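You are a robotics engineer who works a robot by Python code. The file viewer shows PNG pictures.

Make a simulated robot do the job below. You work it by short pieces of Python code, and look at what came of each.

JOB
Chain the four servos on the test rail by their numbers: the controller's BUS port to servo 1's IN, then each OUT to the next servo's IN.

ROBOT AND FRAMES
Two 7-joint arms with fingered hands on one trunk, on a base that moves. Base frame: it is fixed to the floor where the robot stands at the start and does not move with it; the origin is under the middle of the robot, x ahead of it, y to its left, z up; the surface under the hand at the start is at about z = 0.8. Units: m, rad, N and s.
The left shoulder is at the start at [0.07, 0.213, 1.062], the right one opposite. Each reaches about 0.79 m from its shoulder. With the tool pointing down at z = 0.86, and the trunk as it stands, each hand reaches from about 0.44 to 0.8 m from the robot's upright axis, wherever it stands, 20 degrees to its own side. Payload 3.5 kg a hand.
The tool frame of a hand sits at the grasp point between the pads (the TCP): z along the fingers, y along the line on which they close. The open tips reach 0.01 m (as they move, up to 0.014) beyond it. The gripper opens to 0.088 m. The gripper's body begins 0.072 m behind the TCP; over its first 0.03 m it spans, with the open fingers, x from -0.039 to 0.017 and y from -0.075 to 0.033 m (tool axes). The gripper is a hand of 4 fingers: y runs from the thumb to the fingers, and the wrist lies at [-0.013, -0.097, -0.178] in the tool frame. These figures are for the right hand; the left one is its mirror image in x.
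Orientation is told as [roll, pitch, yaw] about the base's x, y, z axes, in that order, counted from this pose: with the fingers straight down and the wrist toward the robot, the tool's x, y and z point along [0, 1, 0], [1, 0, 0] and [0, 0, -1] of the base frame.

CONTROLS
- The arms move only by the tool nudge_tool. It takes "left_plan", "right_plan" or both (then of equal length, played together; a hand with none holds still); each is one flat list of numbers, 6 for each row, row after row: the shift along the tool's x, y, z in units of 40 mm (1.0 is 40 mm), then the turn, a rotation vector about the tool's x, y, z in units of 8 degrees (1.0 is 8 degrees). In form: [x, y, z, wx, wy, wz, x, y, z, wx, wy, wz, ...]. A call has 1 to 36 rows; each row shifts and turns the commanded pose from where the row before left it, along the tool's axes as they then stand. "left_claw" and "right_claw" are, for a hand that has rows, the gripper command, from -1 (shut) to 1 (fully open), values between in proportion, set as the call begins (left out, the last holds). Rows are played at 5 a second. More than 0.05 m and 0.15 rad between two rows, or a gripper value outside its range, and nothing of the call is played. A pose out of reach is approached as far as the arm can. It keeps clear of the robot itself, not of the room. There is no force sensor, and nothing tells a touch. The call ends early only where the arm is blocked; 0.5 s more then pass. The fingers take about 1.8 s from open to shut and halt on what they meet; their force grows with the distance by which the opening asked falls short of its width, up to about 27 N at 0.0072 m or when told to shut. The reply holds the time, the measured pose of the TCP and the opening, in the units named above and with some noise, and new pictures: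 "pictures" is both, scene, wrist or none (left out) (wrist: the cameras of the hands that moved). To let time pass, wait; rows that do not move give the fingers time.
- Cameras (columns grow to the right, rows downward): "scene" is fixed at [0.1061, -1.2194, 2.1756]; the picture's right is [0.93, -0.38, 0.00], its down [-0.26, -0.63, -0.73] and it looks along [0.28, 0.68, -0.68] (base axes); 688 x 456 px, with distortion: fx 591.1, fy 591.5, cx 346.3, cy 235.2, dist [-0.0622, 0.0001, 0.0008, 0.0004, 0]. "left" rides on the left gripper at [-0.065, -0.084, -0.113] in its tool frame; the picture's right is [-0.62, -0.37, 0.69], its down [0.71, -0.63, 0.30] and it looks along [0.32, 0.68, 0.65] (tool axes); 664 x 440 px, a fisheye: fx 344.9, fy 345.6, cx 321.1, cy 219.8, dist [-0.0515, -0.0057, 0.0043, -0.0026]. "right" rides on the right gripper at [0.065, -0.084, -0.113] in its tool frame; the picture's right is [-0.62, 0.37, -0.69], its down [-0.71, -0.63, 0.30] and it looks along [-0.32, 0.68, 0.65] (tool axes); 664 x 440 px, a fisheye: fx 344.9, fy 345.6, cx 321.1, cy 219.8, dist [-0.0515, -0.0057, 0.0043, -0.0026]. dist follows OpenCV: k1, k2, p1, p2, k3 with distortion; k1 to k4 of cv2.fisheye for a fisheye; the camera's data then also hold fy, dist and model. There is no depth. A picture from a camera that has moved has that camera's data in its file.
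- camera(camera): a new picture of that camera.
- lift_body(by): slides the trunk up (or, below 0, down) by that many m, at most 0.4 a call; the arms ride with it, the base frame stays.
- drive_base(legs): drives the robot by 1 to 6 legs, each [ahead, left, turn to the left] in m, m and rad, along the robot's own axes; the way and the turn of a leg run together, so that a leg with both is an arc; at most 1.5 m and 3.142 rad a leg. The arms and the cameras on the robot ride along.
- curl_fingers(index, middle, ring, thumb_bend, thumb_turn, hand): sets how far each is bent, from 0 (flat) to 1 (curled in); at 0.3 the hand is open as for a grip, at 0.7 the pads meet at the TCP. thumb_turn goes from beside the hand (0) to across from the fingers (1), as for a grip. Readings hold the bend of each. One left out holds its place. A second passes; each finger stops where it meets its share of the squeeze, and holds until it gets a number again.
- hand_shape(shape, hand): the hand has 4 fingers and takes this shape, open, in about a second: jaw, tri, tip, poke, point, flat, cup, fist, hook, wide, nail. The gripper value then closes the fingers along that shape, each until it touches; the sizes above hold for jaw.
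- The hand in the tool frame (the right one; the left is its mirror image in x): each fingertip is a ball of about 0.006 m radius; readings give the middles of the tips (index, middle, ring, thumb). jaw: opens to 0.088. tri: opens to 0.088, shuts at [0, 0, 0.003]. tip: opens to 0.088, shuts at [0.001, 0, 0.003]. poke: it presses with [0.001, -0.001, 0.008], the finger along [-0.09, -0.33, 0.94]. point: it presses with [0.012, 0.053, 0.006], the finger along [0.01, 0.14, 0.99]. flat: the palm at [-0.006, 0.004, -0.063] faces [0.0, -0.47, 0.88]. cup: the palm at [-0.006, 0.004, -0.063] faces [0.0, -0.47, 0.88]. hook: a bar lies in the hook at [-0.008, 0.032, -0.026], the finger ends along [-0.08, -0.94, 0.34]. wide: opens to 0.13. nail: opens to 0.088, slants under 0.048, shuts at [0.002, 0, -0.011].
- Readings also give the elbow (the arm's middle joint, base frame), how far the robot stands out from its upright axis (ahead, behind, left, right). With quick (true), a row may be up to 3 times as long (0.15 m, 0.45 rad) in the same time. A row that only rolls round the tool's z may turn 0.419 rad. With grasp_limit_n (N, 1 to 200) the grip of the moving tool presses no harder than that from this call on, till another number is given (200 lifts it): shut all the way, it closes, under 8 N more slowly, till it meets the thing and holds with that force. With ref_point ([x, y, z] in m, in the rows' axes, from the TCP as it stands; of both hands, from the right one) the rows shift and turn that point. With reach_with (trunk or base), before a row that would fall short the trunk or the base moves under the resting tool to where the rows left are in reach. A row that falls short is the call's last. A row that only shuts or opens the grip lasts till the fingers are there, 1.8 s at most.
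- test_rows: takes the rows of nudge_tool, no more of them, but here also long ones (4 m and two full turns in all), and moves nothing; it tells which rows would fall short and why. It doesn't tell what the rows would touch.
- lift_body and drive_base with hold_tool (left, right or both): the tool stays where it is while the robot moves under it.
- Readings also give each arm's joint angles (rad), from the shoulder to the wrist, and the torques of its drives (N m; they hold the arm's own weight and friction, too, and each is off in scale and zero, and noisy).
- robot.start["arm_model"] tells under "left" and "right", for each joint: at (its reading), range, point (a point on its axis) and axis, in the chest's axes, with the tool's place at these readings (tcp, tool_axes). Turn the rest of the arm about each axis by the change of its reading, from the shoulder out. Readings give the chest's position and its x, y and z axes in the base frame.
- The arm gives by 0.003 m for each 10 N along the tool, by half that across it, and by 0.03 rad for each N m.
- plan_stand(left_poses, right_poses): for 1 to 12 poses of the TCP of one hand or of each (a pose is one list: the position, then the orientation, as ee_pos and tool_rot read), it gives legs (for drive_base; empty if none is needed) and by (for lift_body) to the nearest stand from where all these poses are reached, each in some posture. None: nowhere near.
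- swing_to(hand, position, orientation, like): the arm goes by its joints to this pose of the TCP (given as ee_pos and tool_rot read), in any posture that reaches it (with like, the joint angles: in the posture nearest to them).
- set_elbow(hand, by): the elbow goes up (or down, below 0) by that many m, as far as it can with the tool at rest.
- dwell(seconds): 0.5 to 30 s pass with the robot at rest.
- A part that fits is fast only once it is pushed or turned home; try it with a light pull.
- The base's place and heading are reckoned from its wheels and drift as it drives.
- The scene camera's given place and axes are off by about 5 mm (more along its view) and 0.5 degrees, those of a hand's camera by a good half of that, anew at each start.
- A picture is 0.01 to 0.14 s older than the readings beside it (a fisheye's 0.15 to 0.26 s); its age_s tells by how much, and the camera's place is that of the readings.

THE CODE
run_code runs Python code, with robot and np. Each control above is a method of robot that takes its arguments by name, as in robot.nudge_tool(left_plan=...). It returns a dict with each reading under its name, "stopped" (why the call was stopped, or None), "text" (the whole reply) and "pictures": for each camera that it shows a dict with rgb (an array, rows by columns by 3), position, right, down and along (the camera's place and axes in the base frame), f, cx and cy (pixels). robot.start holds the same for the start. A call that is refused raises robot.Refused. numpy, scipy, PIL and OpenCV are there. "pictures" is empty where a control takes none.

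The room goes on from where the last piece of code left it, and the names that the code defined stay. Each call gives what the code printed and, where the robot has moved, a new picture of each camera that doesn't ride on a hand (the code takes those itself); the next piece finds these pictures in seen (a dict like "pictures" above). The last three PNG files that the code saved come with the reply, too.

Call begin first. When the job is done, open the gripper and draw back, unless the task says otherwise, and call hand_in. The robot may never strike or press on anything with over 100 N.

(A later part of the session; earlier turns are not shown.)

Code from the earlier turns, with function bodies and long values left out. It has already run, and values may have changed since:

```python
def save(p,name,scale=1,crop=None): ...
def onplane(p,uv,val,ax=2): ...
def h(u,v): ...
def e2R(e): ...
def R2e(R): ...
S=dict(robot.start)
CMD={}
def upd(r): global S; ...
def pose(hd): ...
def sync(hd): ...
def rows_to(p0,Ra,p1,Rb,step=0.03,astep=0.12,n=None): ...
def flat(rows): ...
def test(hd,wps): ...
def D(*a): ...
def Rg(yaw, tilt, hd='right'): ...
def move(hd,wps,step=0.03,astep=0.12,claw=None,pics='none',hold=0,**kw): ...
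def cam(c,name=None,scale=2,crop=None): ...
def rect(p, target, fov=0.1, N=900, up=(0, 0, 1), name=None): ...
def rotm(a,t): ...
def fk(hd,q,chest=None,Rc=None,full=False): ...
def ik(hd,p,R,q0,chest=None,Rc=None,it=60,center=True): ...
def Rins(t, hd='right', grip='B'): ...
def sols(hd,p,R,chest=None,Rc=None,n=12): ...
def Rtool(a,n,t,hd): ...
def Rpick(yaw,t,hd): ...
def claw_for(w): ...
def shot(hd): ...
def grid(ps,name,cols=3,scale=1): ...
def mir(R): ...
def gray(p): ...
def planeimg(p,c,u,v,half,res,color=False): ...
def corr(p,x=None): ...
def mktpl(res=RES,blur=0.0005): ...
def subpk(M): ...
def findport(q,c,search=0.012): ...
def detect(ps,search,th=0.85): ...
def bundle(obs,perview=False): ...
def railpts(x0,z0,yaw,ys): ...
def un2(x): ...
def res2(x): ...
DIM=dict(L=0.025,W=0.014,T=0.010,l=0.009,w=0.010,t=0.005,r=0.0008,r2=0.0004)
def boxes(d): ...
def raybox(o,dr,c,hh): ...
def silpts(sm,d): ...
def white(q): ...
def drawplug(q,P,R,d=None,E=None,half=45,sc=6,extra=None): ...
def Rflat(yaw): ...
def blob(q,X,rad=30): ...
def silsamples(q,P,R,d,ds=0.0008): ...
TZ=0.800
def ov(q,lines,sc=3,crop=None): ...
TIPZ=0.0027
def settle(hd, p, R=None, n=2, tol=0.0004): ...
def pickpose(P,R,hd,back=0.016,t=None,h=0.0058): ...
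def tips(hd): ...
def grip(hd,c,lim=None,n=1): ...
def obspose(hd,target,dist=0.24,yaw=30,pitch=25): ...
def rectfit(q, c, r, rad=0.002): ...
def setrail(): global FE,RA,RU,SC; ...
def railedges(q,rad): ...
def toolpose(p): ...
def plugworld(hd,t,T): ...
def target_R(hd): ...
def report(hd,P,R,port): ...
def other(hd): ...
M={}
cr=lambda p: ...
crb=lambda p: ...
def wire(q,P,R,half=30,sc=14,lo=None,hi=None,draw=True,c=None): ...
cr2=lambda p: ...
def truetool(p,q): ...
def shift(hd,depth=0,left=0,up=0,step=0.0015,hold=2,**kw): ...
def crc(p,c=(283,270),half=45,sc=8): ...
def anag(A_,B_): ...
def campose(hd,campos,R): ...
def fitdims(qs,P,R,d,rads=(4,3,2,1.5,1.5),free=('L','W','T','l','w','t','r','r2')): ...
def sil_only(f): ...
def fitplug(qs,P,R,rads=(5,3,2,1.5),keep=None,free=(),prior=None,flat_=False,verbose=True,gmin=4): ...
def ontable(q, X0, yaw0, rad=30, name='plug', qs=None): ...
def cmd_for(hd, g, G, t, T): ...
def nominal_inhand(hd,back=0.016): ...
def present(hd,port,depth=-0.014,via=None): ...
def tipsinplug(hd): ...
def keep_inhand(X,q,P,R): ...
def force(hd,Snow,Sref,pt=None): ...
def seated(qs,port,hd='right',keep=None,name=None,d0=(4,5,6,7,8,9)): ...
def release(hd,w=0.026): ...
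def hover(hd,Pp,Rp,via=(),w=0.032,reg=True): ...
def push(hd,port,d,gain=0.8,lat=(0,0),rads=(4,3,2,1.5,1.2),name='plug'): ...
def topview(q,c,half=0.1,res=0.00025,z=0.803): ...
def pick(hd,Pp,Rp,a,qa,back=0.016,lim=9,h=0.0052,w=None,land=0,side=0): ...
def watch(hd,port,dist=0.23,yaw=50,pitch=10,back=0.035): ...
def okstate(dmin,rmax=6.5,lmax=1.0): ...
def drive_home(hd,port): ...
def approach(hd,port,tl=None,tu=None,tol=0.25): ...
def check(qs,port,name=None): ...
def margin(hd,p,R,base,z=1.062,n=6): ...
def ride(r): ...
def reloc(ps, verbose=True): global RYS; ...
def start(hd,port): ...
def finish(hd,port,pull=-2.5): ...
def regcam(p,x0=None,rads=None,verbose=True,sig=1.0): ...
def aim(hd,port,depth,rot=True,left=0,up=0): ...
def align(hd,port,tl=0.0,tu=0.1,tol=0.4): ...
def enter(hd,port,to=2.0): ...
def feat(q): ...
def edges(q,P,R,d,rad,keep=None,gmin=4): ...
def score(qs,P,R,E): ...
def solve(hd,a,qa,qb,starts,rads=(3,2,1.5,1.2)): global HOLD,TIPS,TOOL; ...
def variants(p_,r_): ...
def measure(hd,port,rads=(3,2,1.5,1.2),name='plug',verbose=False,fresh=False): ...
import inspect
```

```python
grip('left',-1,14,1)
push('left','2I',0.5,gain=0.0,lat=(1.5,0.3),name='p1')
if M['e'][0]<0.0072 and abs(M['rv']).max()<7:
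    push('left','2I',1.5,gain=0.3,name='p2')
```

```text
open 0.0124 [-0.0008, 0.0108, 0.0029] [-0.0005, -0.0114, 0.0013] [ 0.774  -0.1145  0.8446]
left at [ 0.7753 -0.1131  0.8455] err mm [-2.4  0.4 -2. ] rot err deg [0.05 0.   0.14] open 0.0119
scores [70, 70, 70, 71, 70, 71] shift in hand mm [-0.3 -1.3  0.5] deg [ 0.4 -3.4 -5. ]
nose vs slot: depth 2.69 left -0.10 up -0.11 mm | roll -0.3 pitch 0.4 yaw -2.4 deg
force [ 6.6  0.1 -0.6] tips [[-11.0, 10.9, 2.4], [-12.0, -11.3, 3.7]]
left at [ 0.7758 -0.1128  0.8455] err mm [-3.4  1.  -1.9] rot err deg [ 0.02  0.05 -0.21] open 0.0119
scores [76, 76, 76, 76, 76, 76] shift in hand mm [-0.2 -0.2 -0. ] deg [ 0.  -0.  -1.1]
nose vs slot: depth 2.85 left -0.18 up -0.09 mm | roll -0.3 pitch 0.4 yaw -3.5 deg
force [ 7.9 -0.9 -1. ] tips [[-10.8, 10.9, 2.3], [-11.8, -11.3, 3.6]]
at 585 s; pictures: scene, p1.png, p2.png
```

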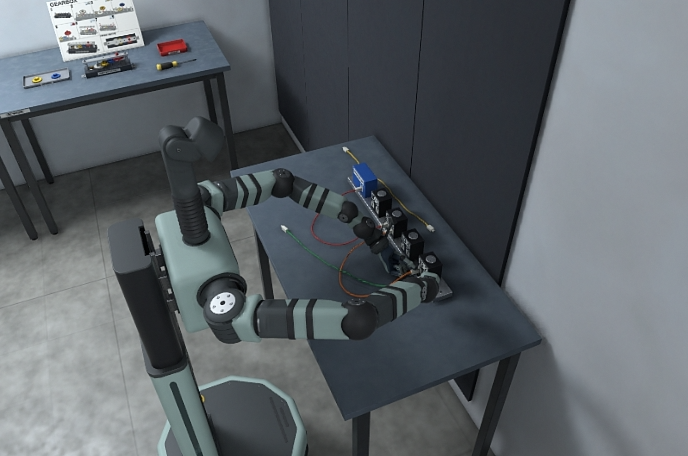

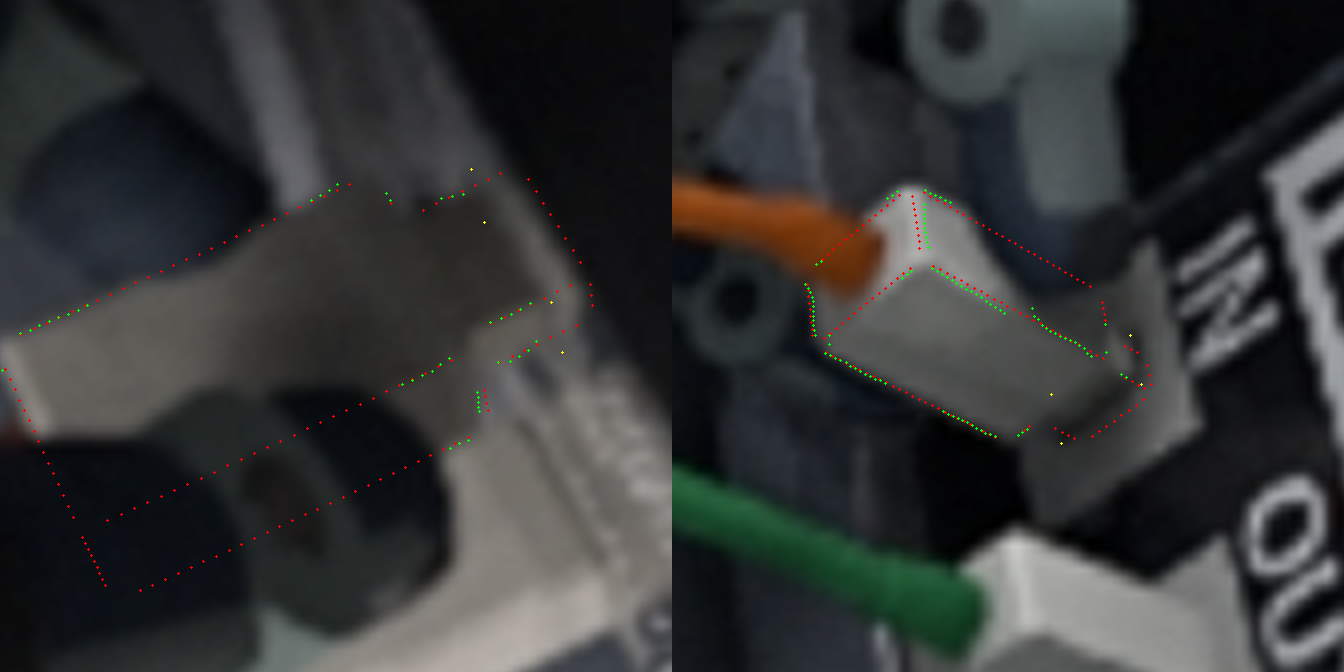

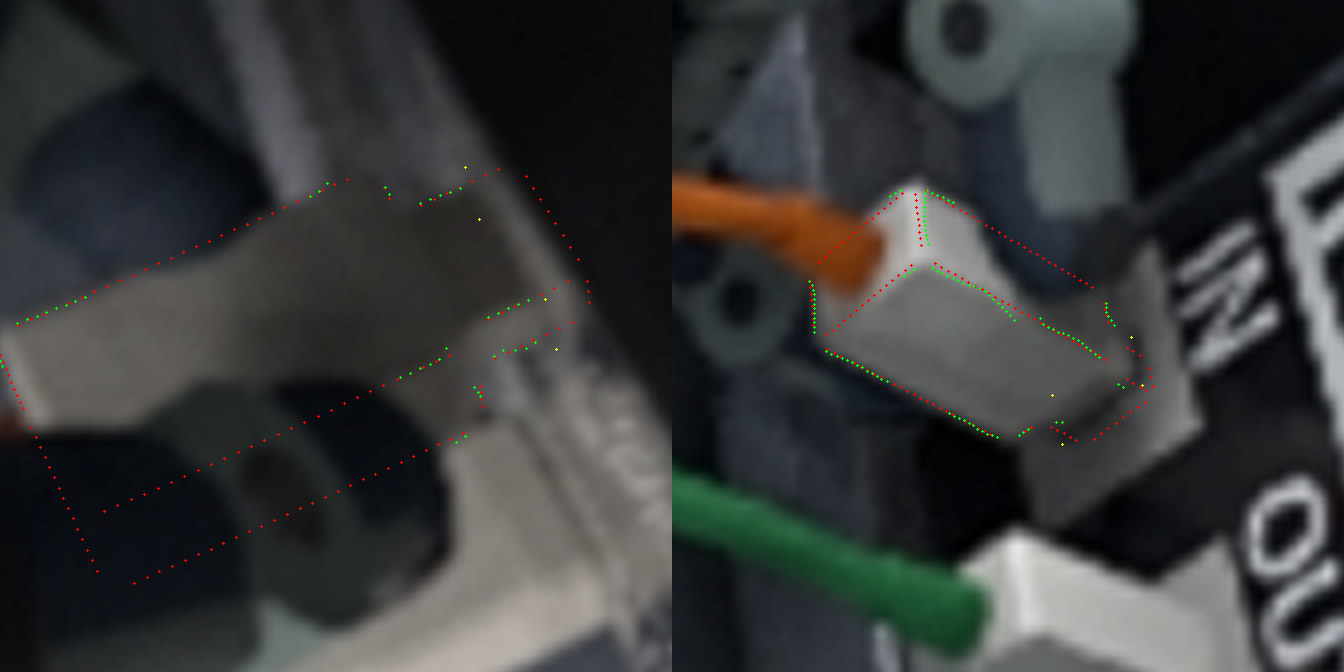

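```python
ok=drive_home('left','2I'); print(ok)
```

```text
left at [ 0.7758 -0.1128  0.8454] err mm [-6.4  1.6 -1.9] rot err deg [ 0.    0.11 -0.27] open 0.0119
scores [67, 67, 67, 67, 67, 67] shift in hand mm [-0.5  0.2  0.1] deg [ 0.  -0.6  1.1]
nose vs slot: depth 3.89 left -0.39 up 0.04 mm | roll -0.3 pitch -0.2 yaw -2.6 deg
force [11.3 -1.6 -1.7] tips [[-10.4, 10.9, 2.4], [-11.1, -11.3, 3.7]]
open 0.0119 [-0.0008, 0.0108, 0.0029] [-0.0005, -0.0114, 0.0013] [ 0.7758 -0.1127  0.8454]
left at [ 0.7801 -0.114   0.8466] err mm [-5.7  0.9 -0.8] rot err deg [ 0.01  0.05 -0.38] open 0.0119
scores [58, 58, 58, 58, 58, 58] shift in hand mm [0.6 1.3 0.3] deg [0.8 0.9 2.6]
nose vs slot: depth 8.31 left 0.03 up -0.12 mm | roll 0.6 pitch 0.7 yaw 0.1 deg
force [11.2 -1.4 -2. ] tips [[-10.7, 11.4, 1.4], [-11.7, -10.8, 3.1]]
True
at 588 s; pictures: scene, p1.png, plug.png
```

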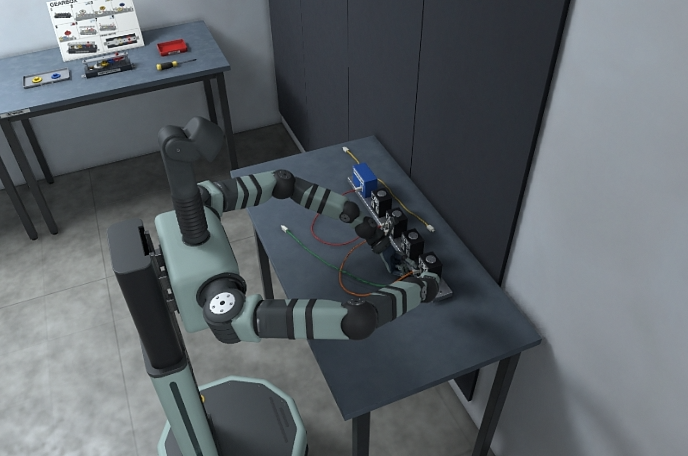

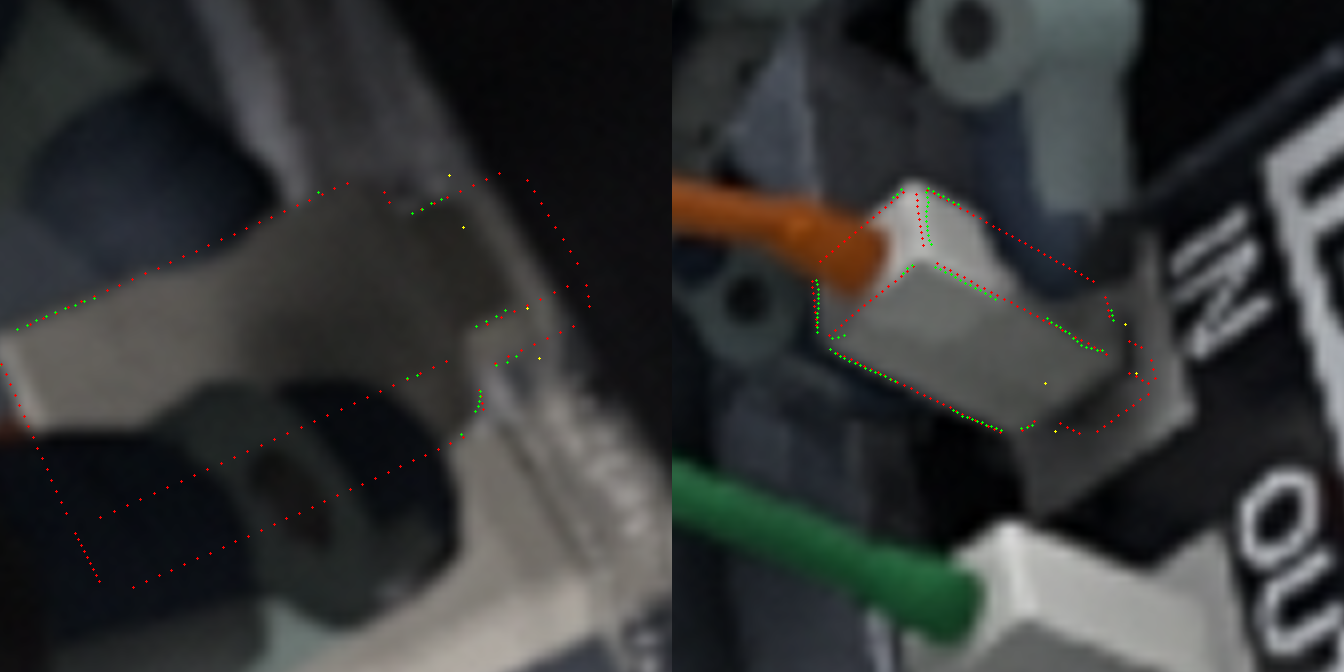

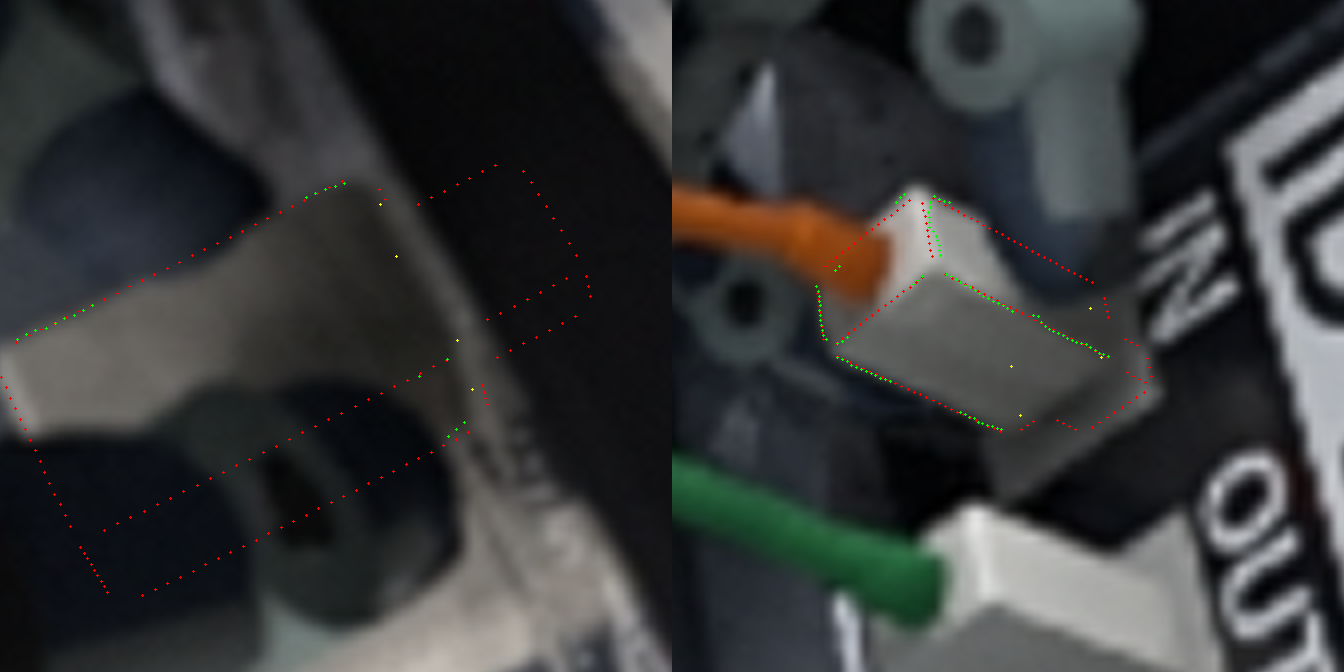

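```python
r=finish('left','2I')
```

```text
left at [ 0.7804 -0.1141  0.8466] err mm [-6.4  0.8 -0.8] rot err deg [-0.01  0.1  -0.27] open 0.0119
home force [12.4 -1.8 -1.9]
2I depth by rear edges 8.2 score 30
left at [ 0.7804 -0.1144  0.8449] err mm [-1.4  0.5 -2.5] rot err deg [-0.01  0.03 -0.26] open 0.0119
  F [ 6.2  0.5 -0.8]
left at [ 0.7773 -0.114   0.8451] err mm [-0.5  1.  -2.3] rot err deg [ 0.09 -0.11  0.08] open 0.0119
  F [-0.2  2.2  1. ]
left at [ 0.7775 -0.1148  0.8469] err mm [ 0.7  0.2 -0.5] rot err deg [ 0.13 -0.16  0.19] open 0.0118
  F [-2.4  2.8  0.9]
left at [ 0.7769 -0.1139  0.8461] err mm [ 1.1  1.1 -1.3] rot err deg [ 0.08 -0.12  0.25] open 0.0118
  F [-3.5  2.6  0.8]
pull force [-2.7  1.6  0. ]
2I depth by rear edges 8.8 score 30
left at [ 0.7771 -0.1136  0.8467] err mm [-0.7  1.4 -0.7] rot err deg [ 0.15 -0.14  0.25] open 0.0118
open 0.0274 [-0.0002, 0.0187, 0.0019] [-0.0002, -0.0198, 0.002] [ 0.7767 -0.1138  0.8467]
left at [ 0.7626 -0.0938  0.8468] err mm [-1.4  0.3 -0.5] rot err deg [ 0.08 -0.05  0.31] open 0.0274
left at [ 0.7495 -0.0705  0.8856] err mm [-0.8  2.7 -1.6] rot err deg [ 0.1  -0.03  0.25] open 0.0274
2I depth by rear edges 7.6 score 54
2I depth by rear edges 7.7 score 69
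at 598 s; pictures: scene, plug.png, a.png
```

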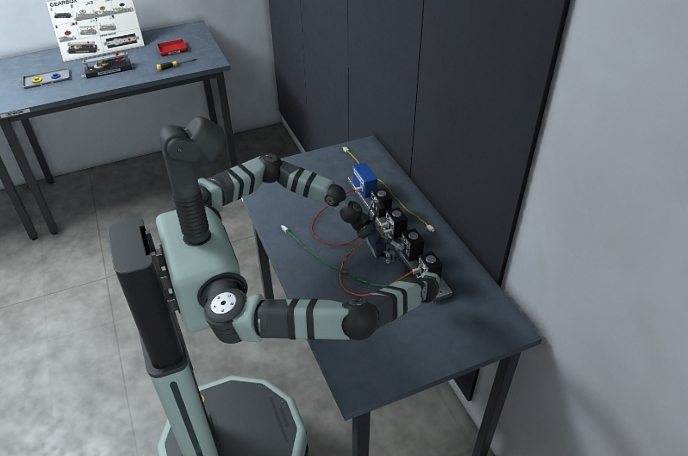

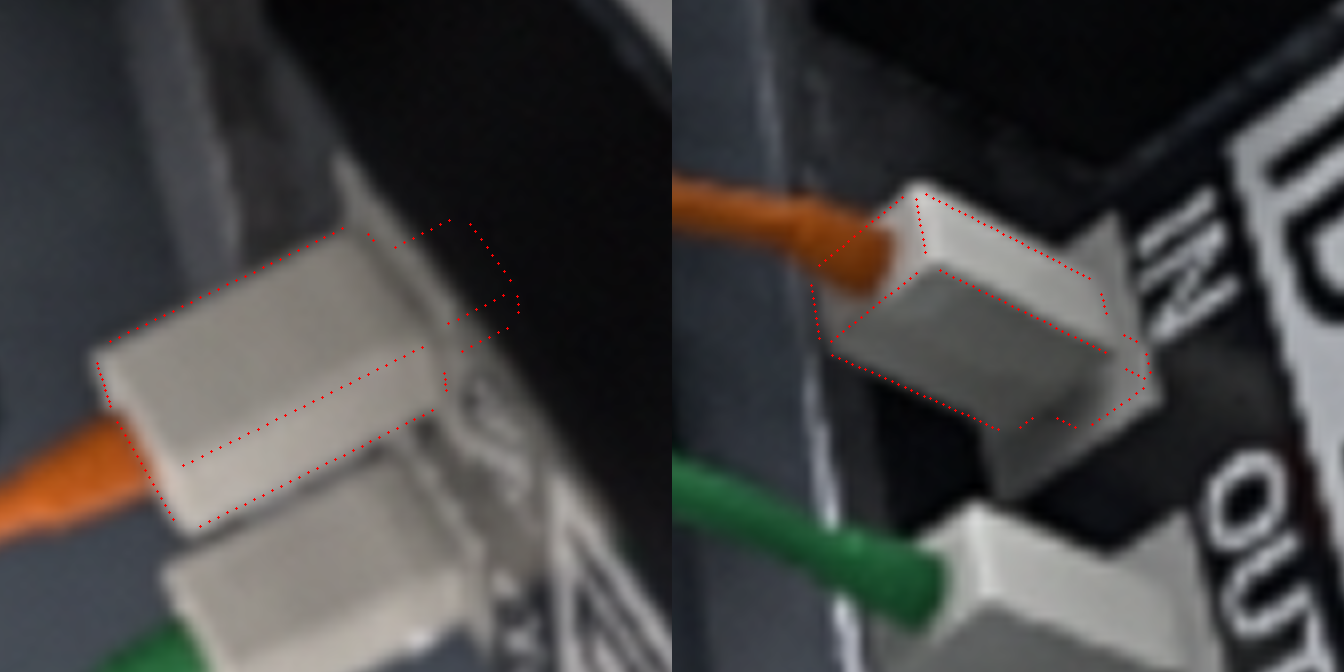

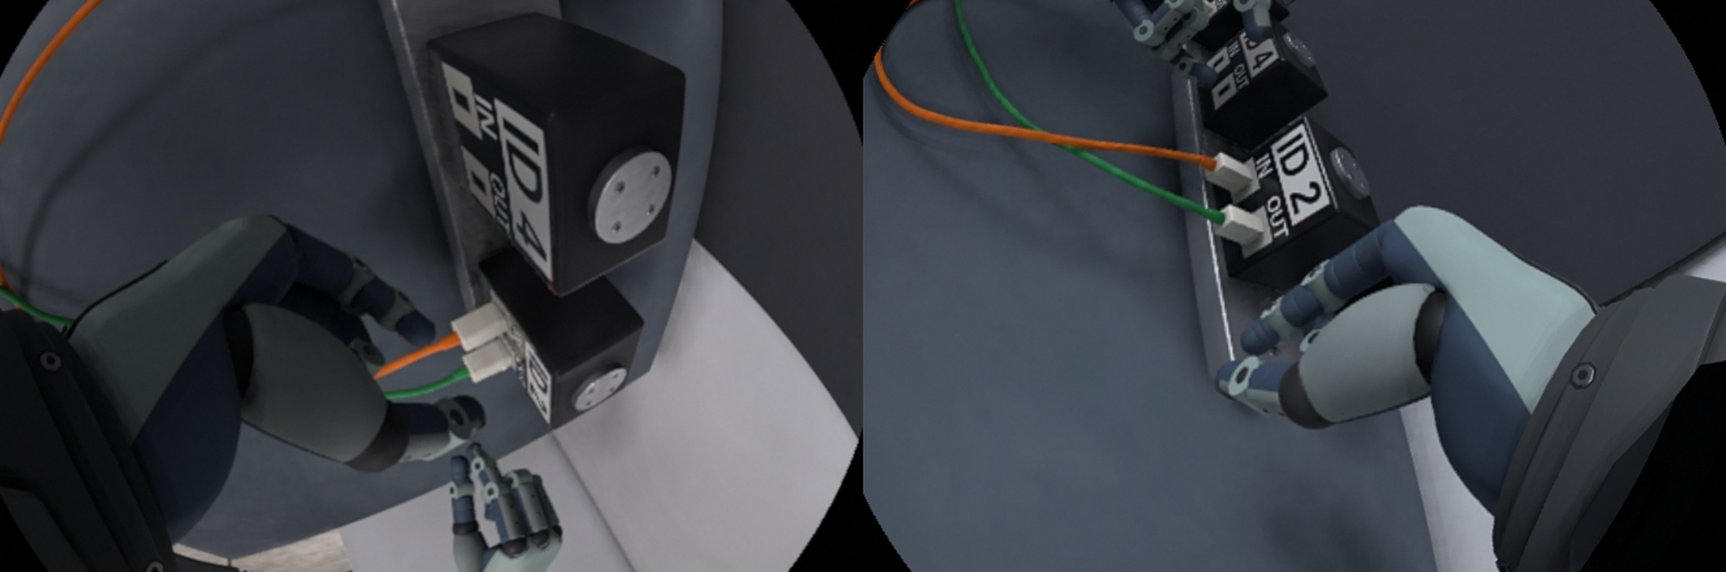

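```python
p,R=CMD['right']
move('right',[(p+np.array([-0.01,-0.02,0.07]),R),(np.array([0.66,-0.30,1.0]),e2R(D(0,-10,10)))])
p,R=CMD['left']
wl=[(p+np.array([-0.01,0.0,0.07]),R),(np.array([0.66,0.08,1.02]),e2R(D(0,-10,-10)))]
test('left',wl)
move('left',wl)
ride(robot.drive_base(legs=[[0,0.26,0]]))
print(S['robot x, y, heading'])
a=shot('right');b=shot('left');reloc([a,b])
grid([b,a],'a',2,1.3)
```

```text
right at [ 0.6617 -0.2985  0.9982] err mm [ 1.7  1.5 -1.8] rot err deg [-0.22 -0.07 -0.18] open 0.0036
every row is in reach
left fingertips at the last pose, as now bent (base frame): [[0.678, 0.077, 1.019], [0.65, 0.089, 1.058], [0.649, 0.104, 1.063], [0.64, 0.084, 1.013]]
left at [0.659  0.0826 1.0181] err mm [-1.   2.6 -1.9] rot err deg [0.29 0.04 0.25] open 0.0274
base [0.1091, 0.1662, 0.002] [0.114, 0.1635, 1.1213]
[0.1091, 0.1662, 0.002]
right reg n 459 449 med 0.08 dx mm [-0.7 -0.5 -0.8] mrad [ 1.  -1.1 -1.3] rects [1, 2, 3, 4, 5, 6, 7, 8, 9, 10, 11, 12]
left reg n 410 409 med 0.08 dx mm [-0.2 -0.1  1.2] mrad [-1.3 -0.6  2. ] rects [0, 1, 2, 3, 4, 9, 10, 11, 13]
  yaw mrad -1.0 shift at rail mm [-0.1 -1.1  0.4]
right reg n 458 448 med 0.08 dx mm [-0.3  0.3 -0.8] mrad [ 0.2 -0.7 -0.7] rects [1, 2, 3, 4, 5, 6, 7, 8, 9, 10, 11, 12]
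left reg n 410 409 med 0.08 dx mm [ 0.3 -0.8  1.1] mrad [-0.4 -0.3  2.4] rects [0, 1, 2, 3, 4, 9, 10, 11, 13]
  yaw mrad 0.0 shift at rail mm [ 0.  -0.   0.4]
at 610 s; pictures: scene, a.png
```

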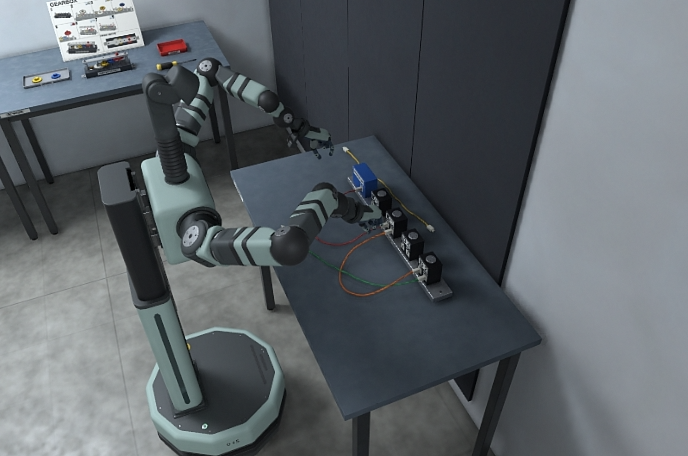

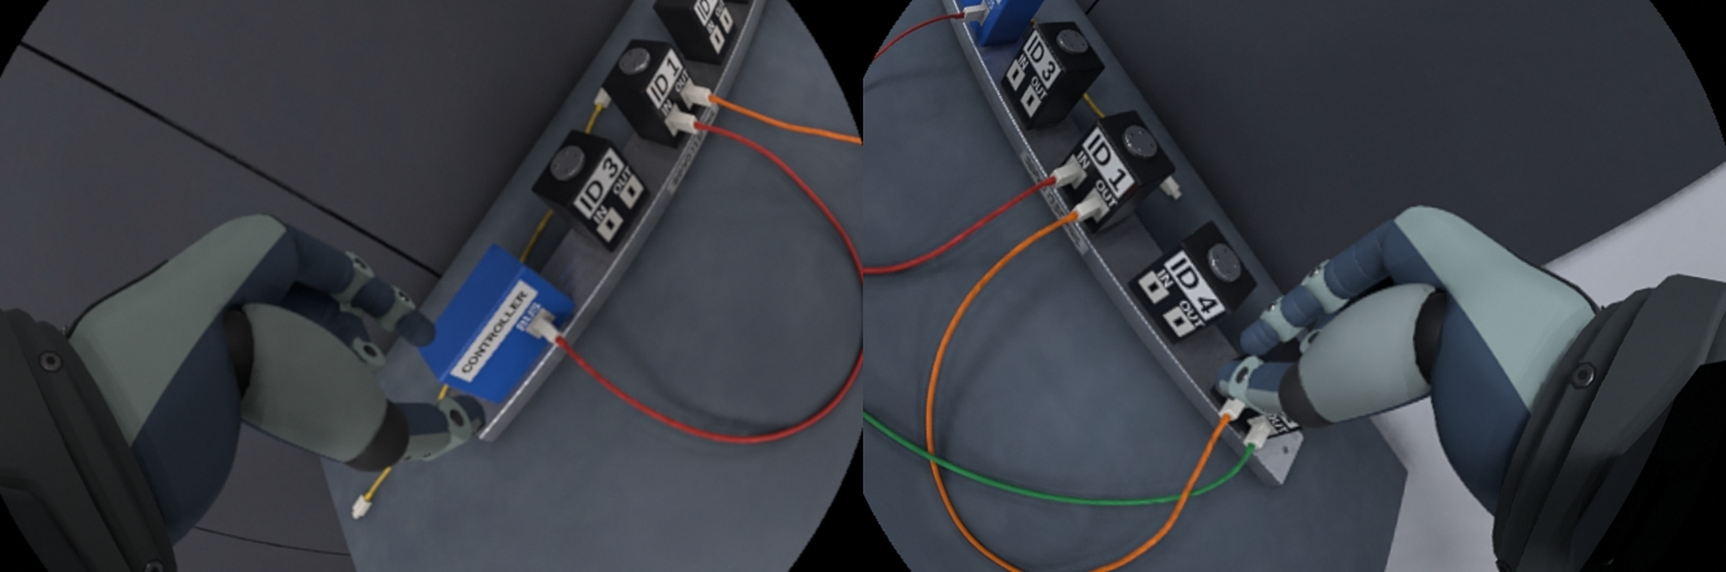

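```python
wl=[(np.array([0.62,0.62,1.02]),e2R(D(0,-10,0)))]
test('left',wl); move('left',wl)
wr=[(np.array([0.58,0.10,0.96]),Rpick(75,20,'right')),(np.array([0.50,0.22,0.90]),Rpick(90,35,'right'))]
r=test('right',wr)
if 'every row is in reach' in r:
    move('right',wr,claw=claw_for(0.032))
    a=shot('right'); qa=regcam(a); save(a,'a',2)
```

```text
every row is in reach
left fingertips at the last pose, as now bent (base frame): [[0.639, 0.622, 1.019], [0.61, 0.629, 1.057], [0.606, 0.643, 1.062], [0.601, 0.622, 1.013]]
left at [0.6191 0.6206 1.0196] err mm [-0.9  0.6 -0.4] rot err deg [-0.39  0.15 -0.36] open 0.0274
every row is in reach
right fingertips at the last pose, as now bent (base frame): [[0.509, 0.225, 0.897], [0.497, 0.194, 0.928], [0.494, 0.178, 0.925], [0.49, 0.223, 0.897]]
right at [0.5006 0.2238 0.8994] err mm [ 0.6  3.8 -0.6] rot err deg [-0.22  0.23 -0.4 ] open 0.0265
right reg 562 med 0.08 dx mm [ 0.4 -0.2  0.7]
at 616 s; pictures: scene, a.png
```

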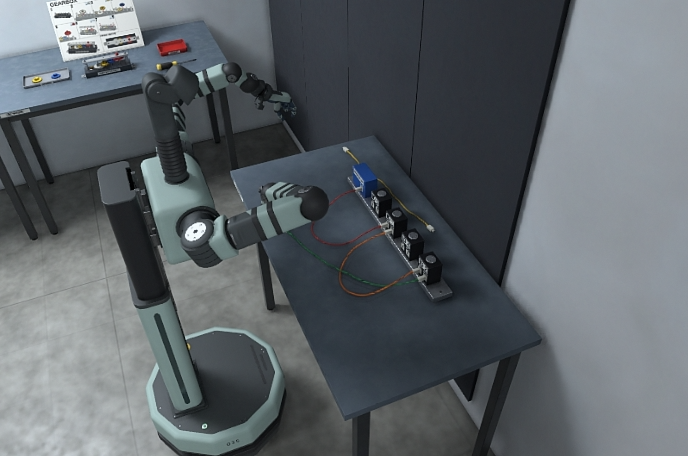

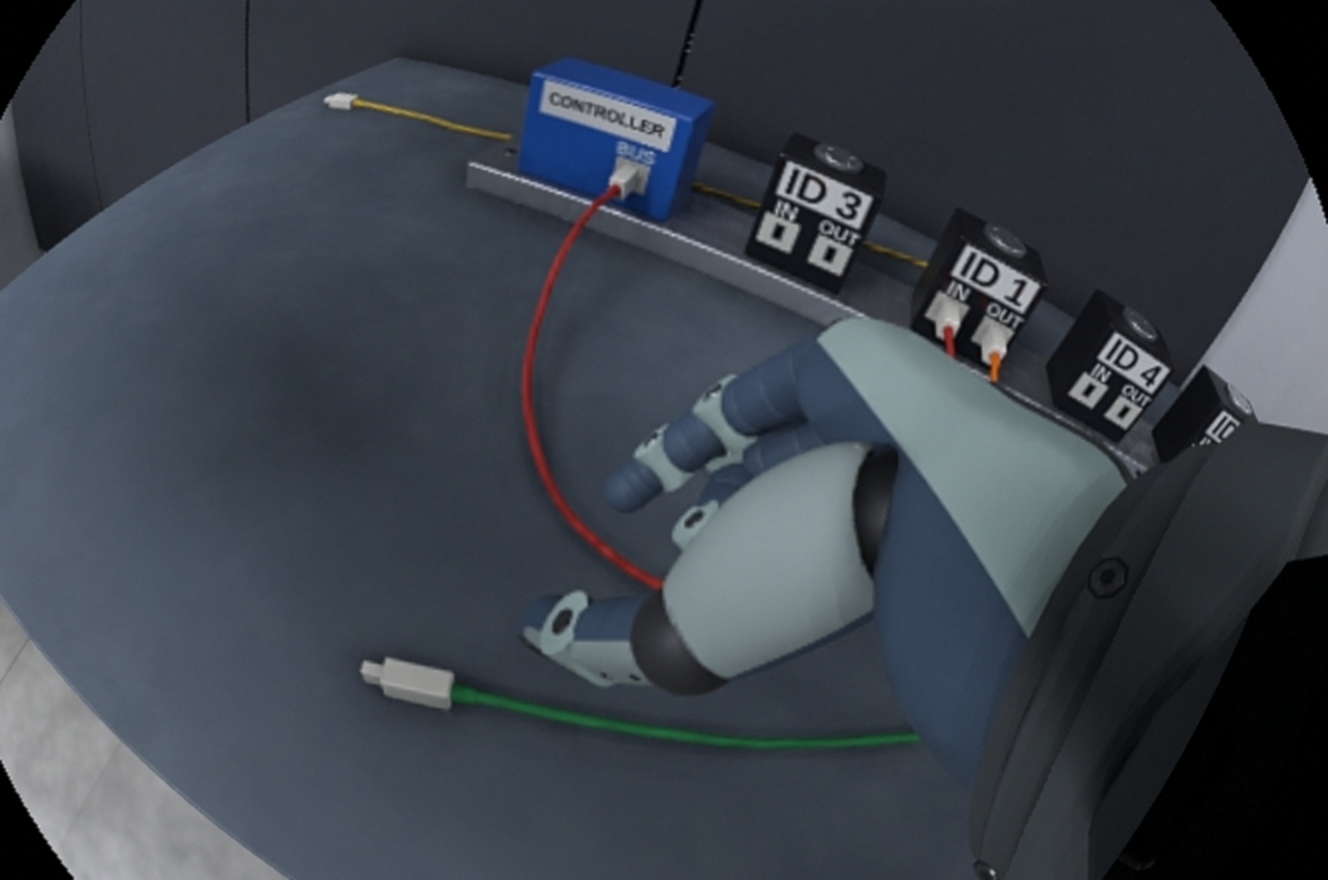

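```python
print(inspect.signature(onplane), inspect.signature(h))
n=onplane(qa,h(383,672),0.806); t=onplane(qa,h(452,690),0.806)
yaw=np.degrees(np.arctan2(*(n-t)[[1,0]])); print(n,t,yaw)
Pp,Rp=ontable(qa,n[:2],yaw)
p,Q=pickpose(Pp,Rp,'right')
print(p,margin('right',p,Q,(0.11,0.166),1.12))
test('right',[(p+np.array([0,0,0.08]),Q),(p,Q)])
```

```text
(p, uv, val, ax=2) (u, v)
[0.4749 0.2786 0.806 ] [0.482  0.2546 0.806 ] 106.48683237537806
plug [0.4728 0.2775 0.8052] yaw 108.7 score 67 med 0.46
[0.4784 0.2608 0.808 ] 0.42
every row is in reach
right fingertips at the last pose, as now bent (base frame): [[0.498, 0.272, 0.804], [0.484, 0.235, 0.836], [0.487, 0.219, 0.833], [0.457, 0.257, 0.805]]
at 616 s; pictures: scene, plug.png
```

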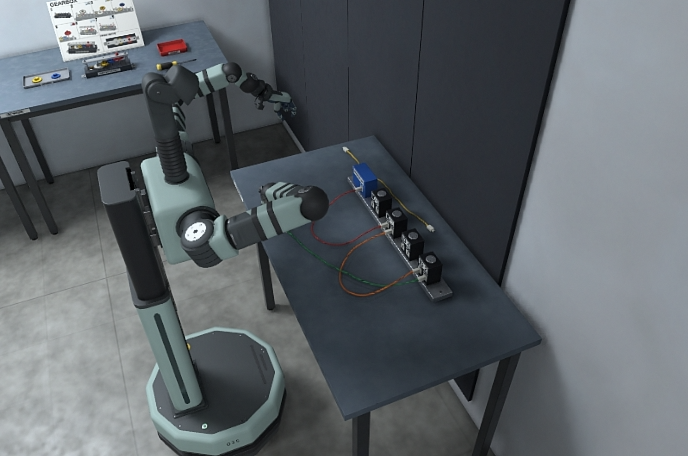

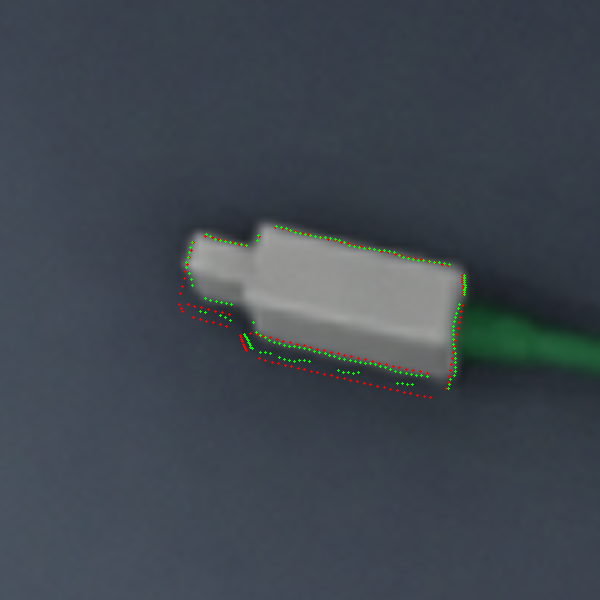

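```python
print(DIM, TZ, TIPZ)
C=[onplane(qa,h(*uv),0.8143) for uv in [(386,659),(454,672),(451,697),(381,684)]]
C=np.array(C); print(C, np.linalg.norm(C[0]-C[1]),np.linalg.norm(C[1]-C[2]),np.linalg.norm(C[2]-C[3]),np.linalg.norm(C[3]-C[0]))
cc=C.mean(0); d=(C[0]+C[3]-C[1]-C[2]); yaw=np.degrees(np.arctan2(d[1],d[0])); print(cc,yaw)
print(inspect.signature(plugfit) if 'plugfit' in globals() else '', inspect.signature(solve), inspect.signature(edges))
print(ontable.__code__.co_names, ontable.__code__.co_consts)
Q=Rpick(yaw,25,'right')
move('right',[(cc+np.array([0,0,0.03]),Q)],claw=claw_for(0.05),hold=3)
a=shot('right'); qa=regcam(a); save(a,'a',2)
print(S['right_fingertips'],S['right_opening'])
```

```text
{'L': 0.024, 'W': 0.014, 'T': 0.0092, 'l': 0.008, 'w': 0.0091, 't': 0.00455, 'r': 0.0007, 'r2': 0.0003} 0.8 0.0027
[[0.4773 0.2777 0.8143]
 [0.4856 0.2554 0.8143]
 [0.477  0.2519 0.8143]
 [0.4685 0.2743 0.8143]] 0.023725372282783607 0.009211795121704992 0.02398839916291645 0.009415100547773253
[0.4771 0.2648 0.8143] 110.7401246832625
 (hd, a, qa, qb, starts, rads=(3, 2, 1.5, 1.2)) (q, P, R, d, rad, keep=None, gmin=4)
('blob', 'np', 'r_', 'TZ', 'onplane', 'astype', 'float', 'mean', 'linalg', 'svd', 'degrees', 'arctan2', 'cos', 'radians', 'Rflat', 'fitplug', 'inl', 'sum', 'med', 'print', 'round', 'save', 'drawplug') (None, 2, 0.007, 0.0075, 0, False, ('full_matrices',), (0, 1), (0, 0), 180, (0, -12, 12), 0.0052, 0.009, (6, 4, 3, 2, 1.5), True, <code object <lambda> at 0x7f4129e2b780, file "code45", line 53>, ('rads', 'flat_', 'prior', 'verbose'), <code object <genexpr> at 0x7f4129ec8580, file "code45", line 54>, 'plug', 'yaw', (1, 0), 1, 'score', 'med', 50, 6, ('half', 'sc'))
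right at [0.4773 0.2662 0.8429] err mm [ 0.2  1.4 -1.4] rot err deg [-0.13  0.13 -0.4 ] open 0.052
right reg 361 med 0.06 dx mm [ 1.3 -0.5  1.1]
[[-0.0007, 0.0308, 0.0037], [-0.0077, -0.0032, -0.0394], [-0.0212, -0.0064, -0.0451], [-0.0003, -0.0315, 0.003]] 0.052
at 619 s; pictures: scene, a.png
```

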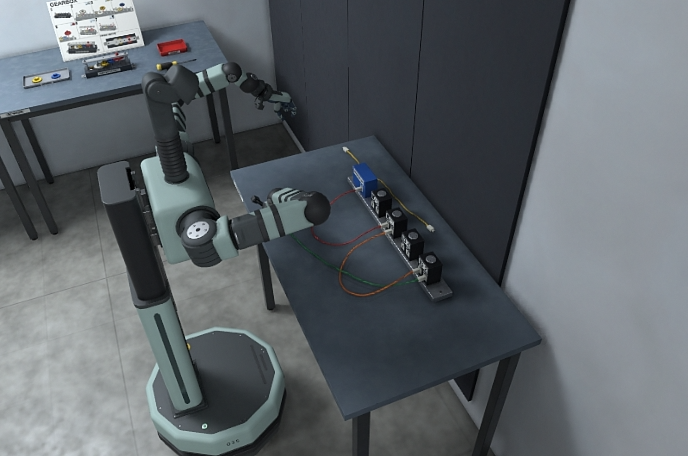

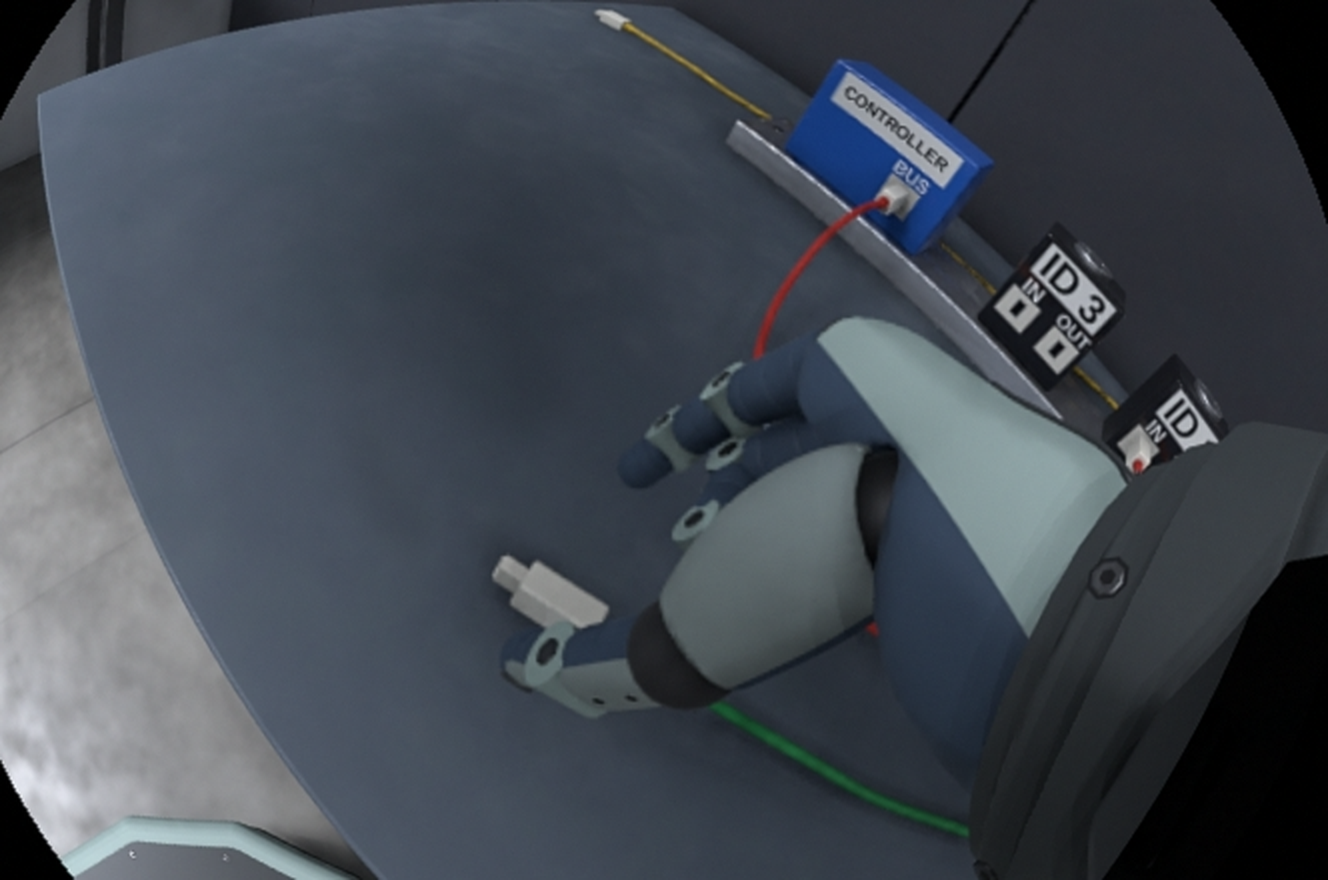

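```python
tt,TT=truetool(a,qa); print(tt-CMD['right'][0])
off=tt-CMD['right'][0]
tipi=Q@np.array([-0.0007,0.0308,0.0037]); u=Q[:,1].copy(); u[2]=0; u/=np.linalg.norm(u); print(u)
c0=np.r_[cc[:2],0.8]
def at(du,z): return (c0+u*du/1e3+np.array([0,0,z/1e3])-tipi-off,Q)
move('right',[at(16,35)],step=0.01)
move('right',[at(16,13)],step=0.005,hold=2)
a1=shot('right')
move('right',[at(10.6,13),at(6.5,15.3),at(2,17),at(-3,17.5)],step=0.002,hold=2)
a2=shot('right')
move('right',[at(0,40),at(22,45)],step=0.01,hold=2)
a=shot('right'); qa=regcam(a)
grid([crc(x,(280,275),70) if False else x for x in (a1,a2,a)],'a',3,0.9)
```

```text
[ 0.0006  0.0002 -0.0018]
[0.9352 0.3541 0.    ]
right at [0.4629 0.2598 0.8396] err mm [-0.1  1.2 -0.8] rot err deg [-0.31  0.13  0.23] open 0.052
right at [0.4637 0.2608 0.8193] err mm [0.7 2.2 0.9] rot err deg [-0.31  0.13  0.23] open 0.052
right at [0.4454 0.2535 0.8224] err mm [ 0.2  1.7 -0.5] rot err deg [-0.21  0.17  0.23] open 0.0519
right at [0.469  0.2622 0.8498] err mm [ 0.4  1.5 -0.6] rot err deg [-0.21  0.17  0.23] open 0.0519
right reg 365 med 0.06 dx mm [0.  0.7 0.1]
at 628 s; pictures: scene, a.png
```

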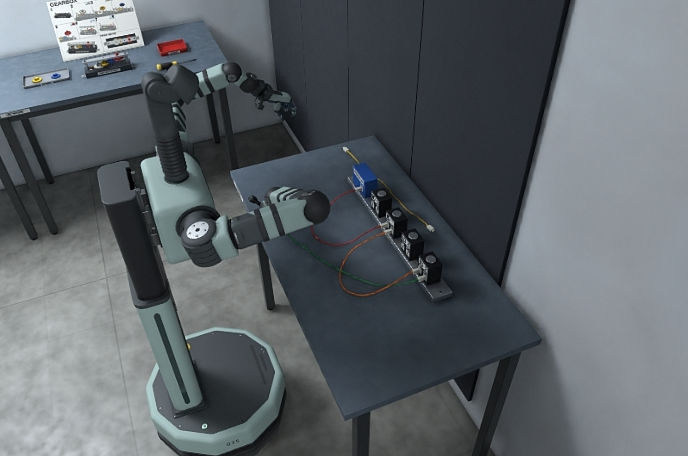

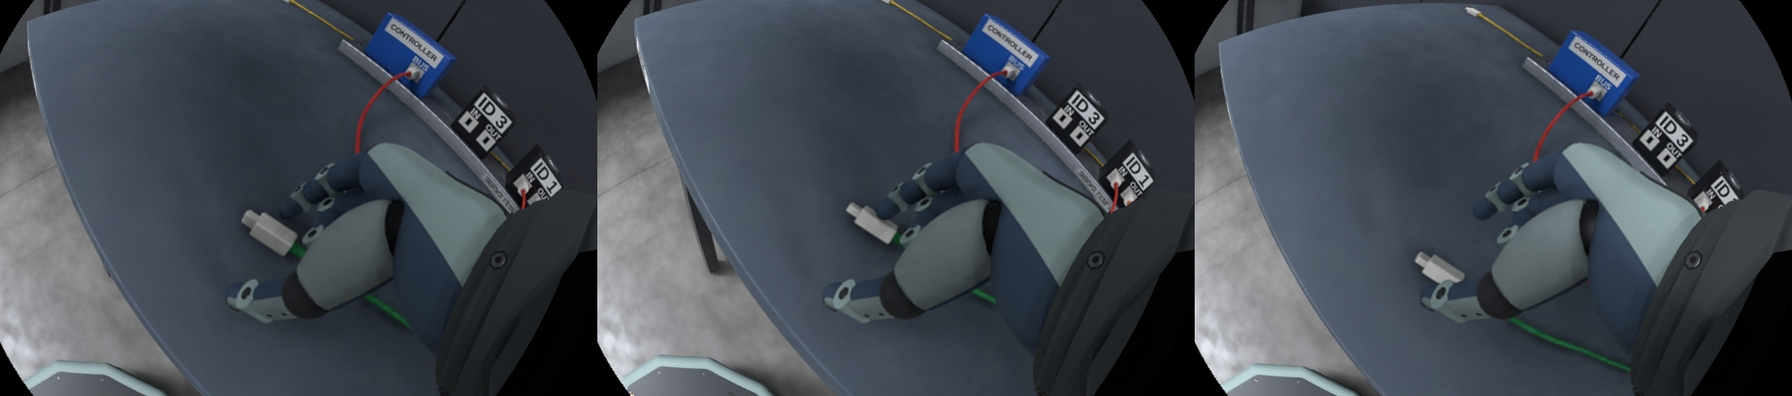

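```python
move('right',[(CMD['right'][0]-0.012*u-0.015*np.array([np.cos(np.radians(yaw)),np.sin(np.radians(yaw)),0]),Q)],step=0.01,hold=2)
a3=shot('right'); qa=regcam(a3)
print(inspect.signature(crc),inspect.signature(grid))
grid([crc(a1,(295,255),60),crc(a2,(300,245),60),crc(a,(275,295),60),crc(a3,(265,270),60)],'a',4,4)
```

```text
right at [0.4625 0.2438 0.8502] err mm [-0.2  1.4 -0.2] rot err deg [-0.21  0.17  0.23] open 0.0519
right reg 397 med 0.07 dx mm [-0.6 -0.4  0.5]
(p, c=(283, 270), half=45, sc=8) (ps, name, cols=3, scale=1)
at 629 s; pictures: scene
```

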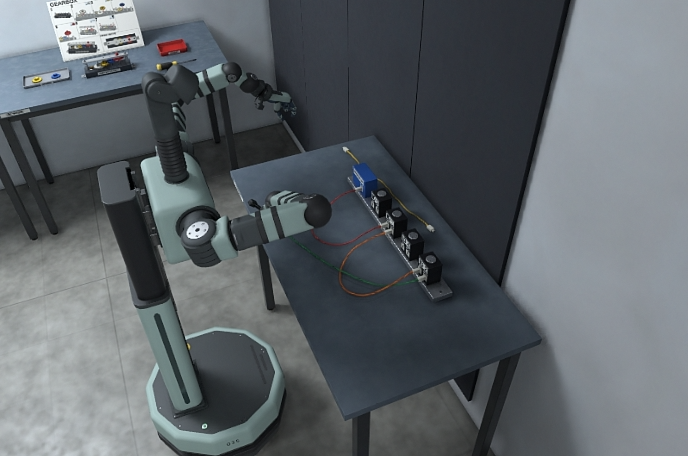

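```python
grid([crc(a1,(295,255),60,4),crc(a2,(300,245),60,4),crc(a,(275,295),60,4),crc(a3,(265,270),60,4)],'a',4,1)
```

```text
at 629 s; pictures: a.png
```

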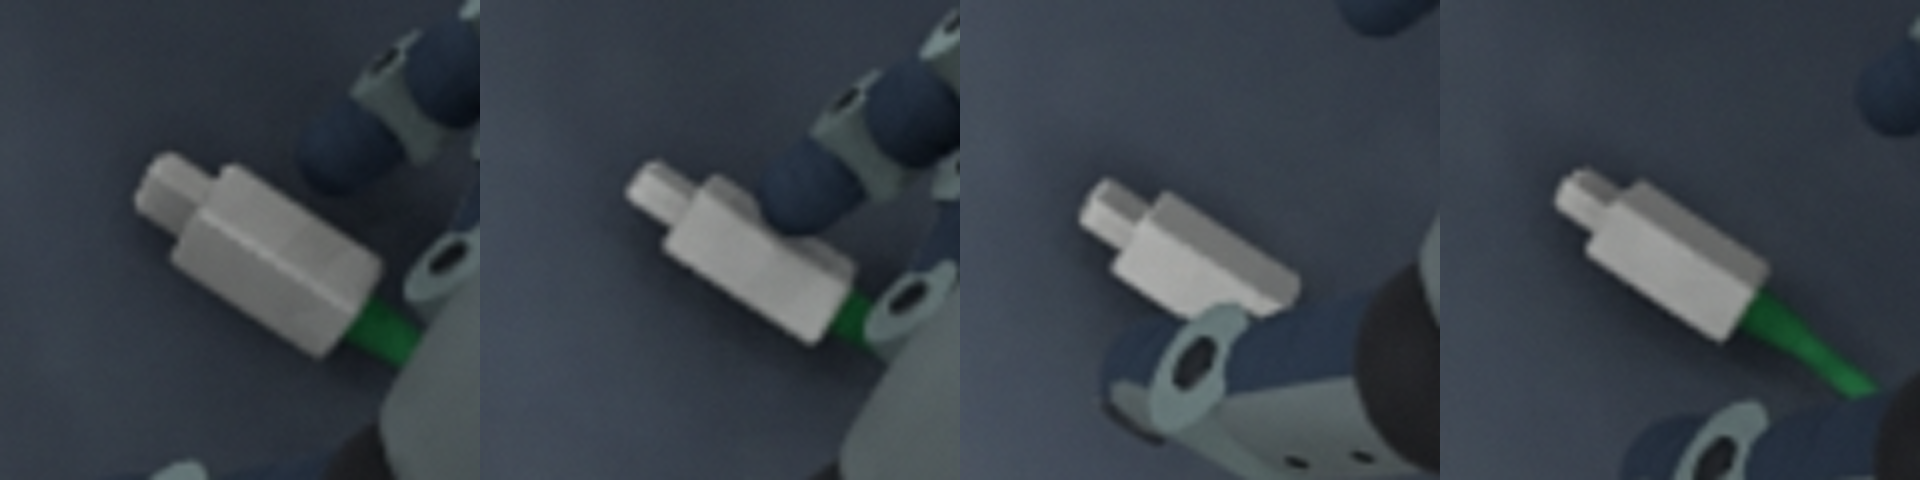

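```python
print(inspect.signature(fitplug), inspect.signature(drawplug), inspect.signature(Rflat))
from scipy.spatial.transform import Rotation as Rot
def rollfit(q,X0,yaw0,rolls=range(0,180,15),name='plug'):
    best=None
    for ro in rolls:
        R0=Rflat(yaw0)@Rot.from_rotvec([np.radians(ro),0,0]).as_matrix()
        hz=abs(R0[2,1])*DIM['W']/2+abs(R0[2,2])*DIM['T']/2
        P0=onplane(q,X0,TZ+hz)
        P0=P0+R0[:,0]*0.008
        yield ro,P0,R0
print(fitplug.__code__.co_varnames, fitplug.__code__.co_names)
```

```text
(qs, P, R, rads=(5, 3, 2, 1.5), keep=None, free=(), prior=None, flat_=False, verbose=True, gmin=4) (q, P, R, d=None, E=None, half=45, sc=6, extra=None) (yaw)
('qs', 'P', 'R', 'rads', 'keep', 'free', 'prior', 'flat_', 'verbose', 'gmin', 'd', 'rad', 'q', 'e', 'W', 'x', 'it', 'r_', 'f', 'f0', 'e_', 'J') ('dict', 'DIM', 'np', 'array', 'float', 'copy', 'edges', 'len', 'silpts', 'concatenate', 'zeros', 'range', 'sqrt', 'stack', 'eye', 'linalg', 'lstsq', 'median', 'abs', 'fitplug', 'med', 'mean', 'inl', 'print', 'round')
at 629 s; pictures: none, as the robot has not moved
```

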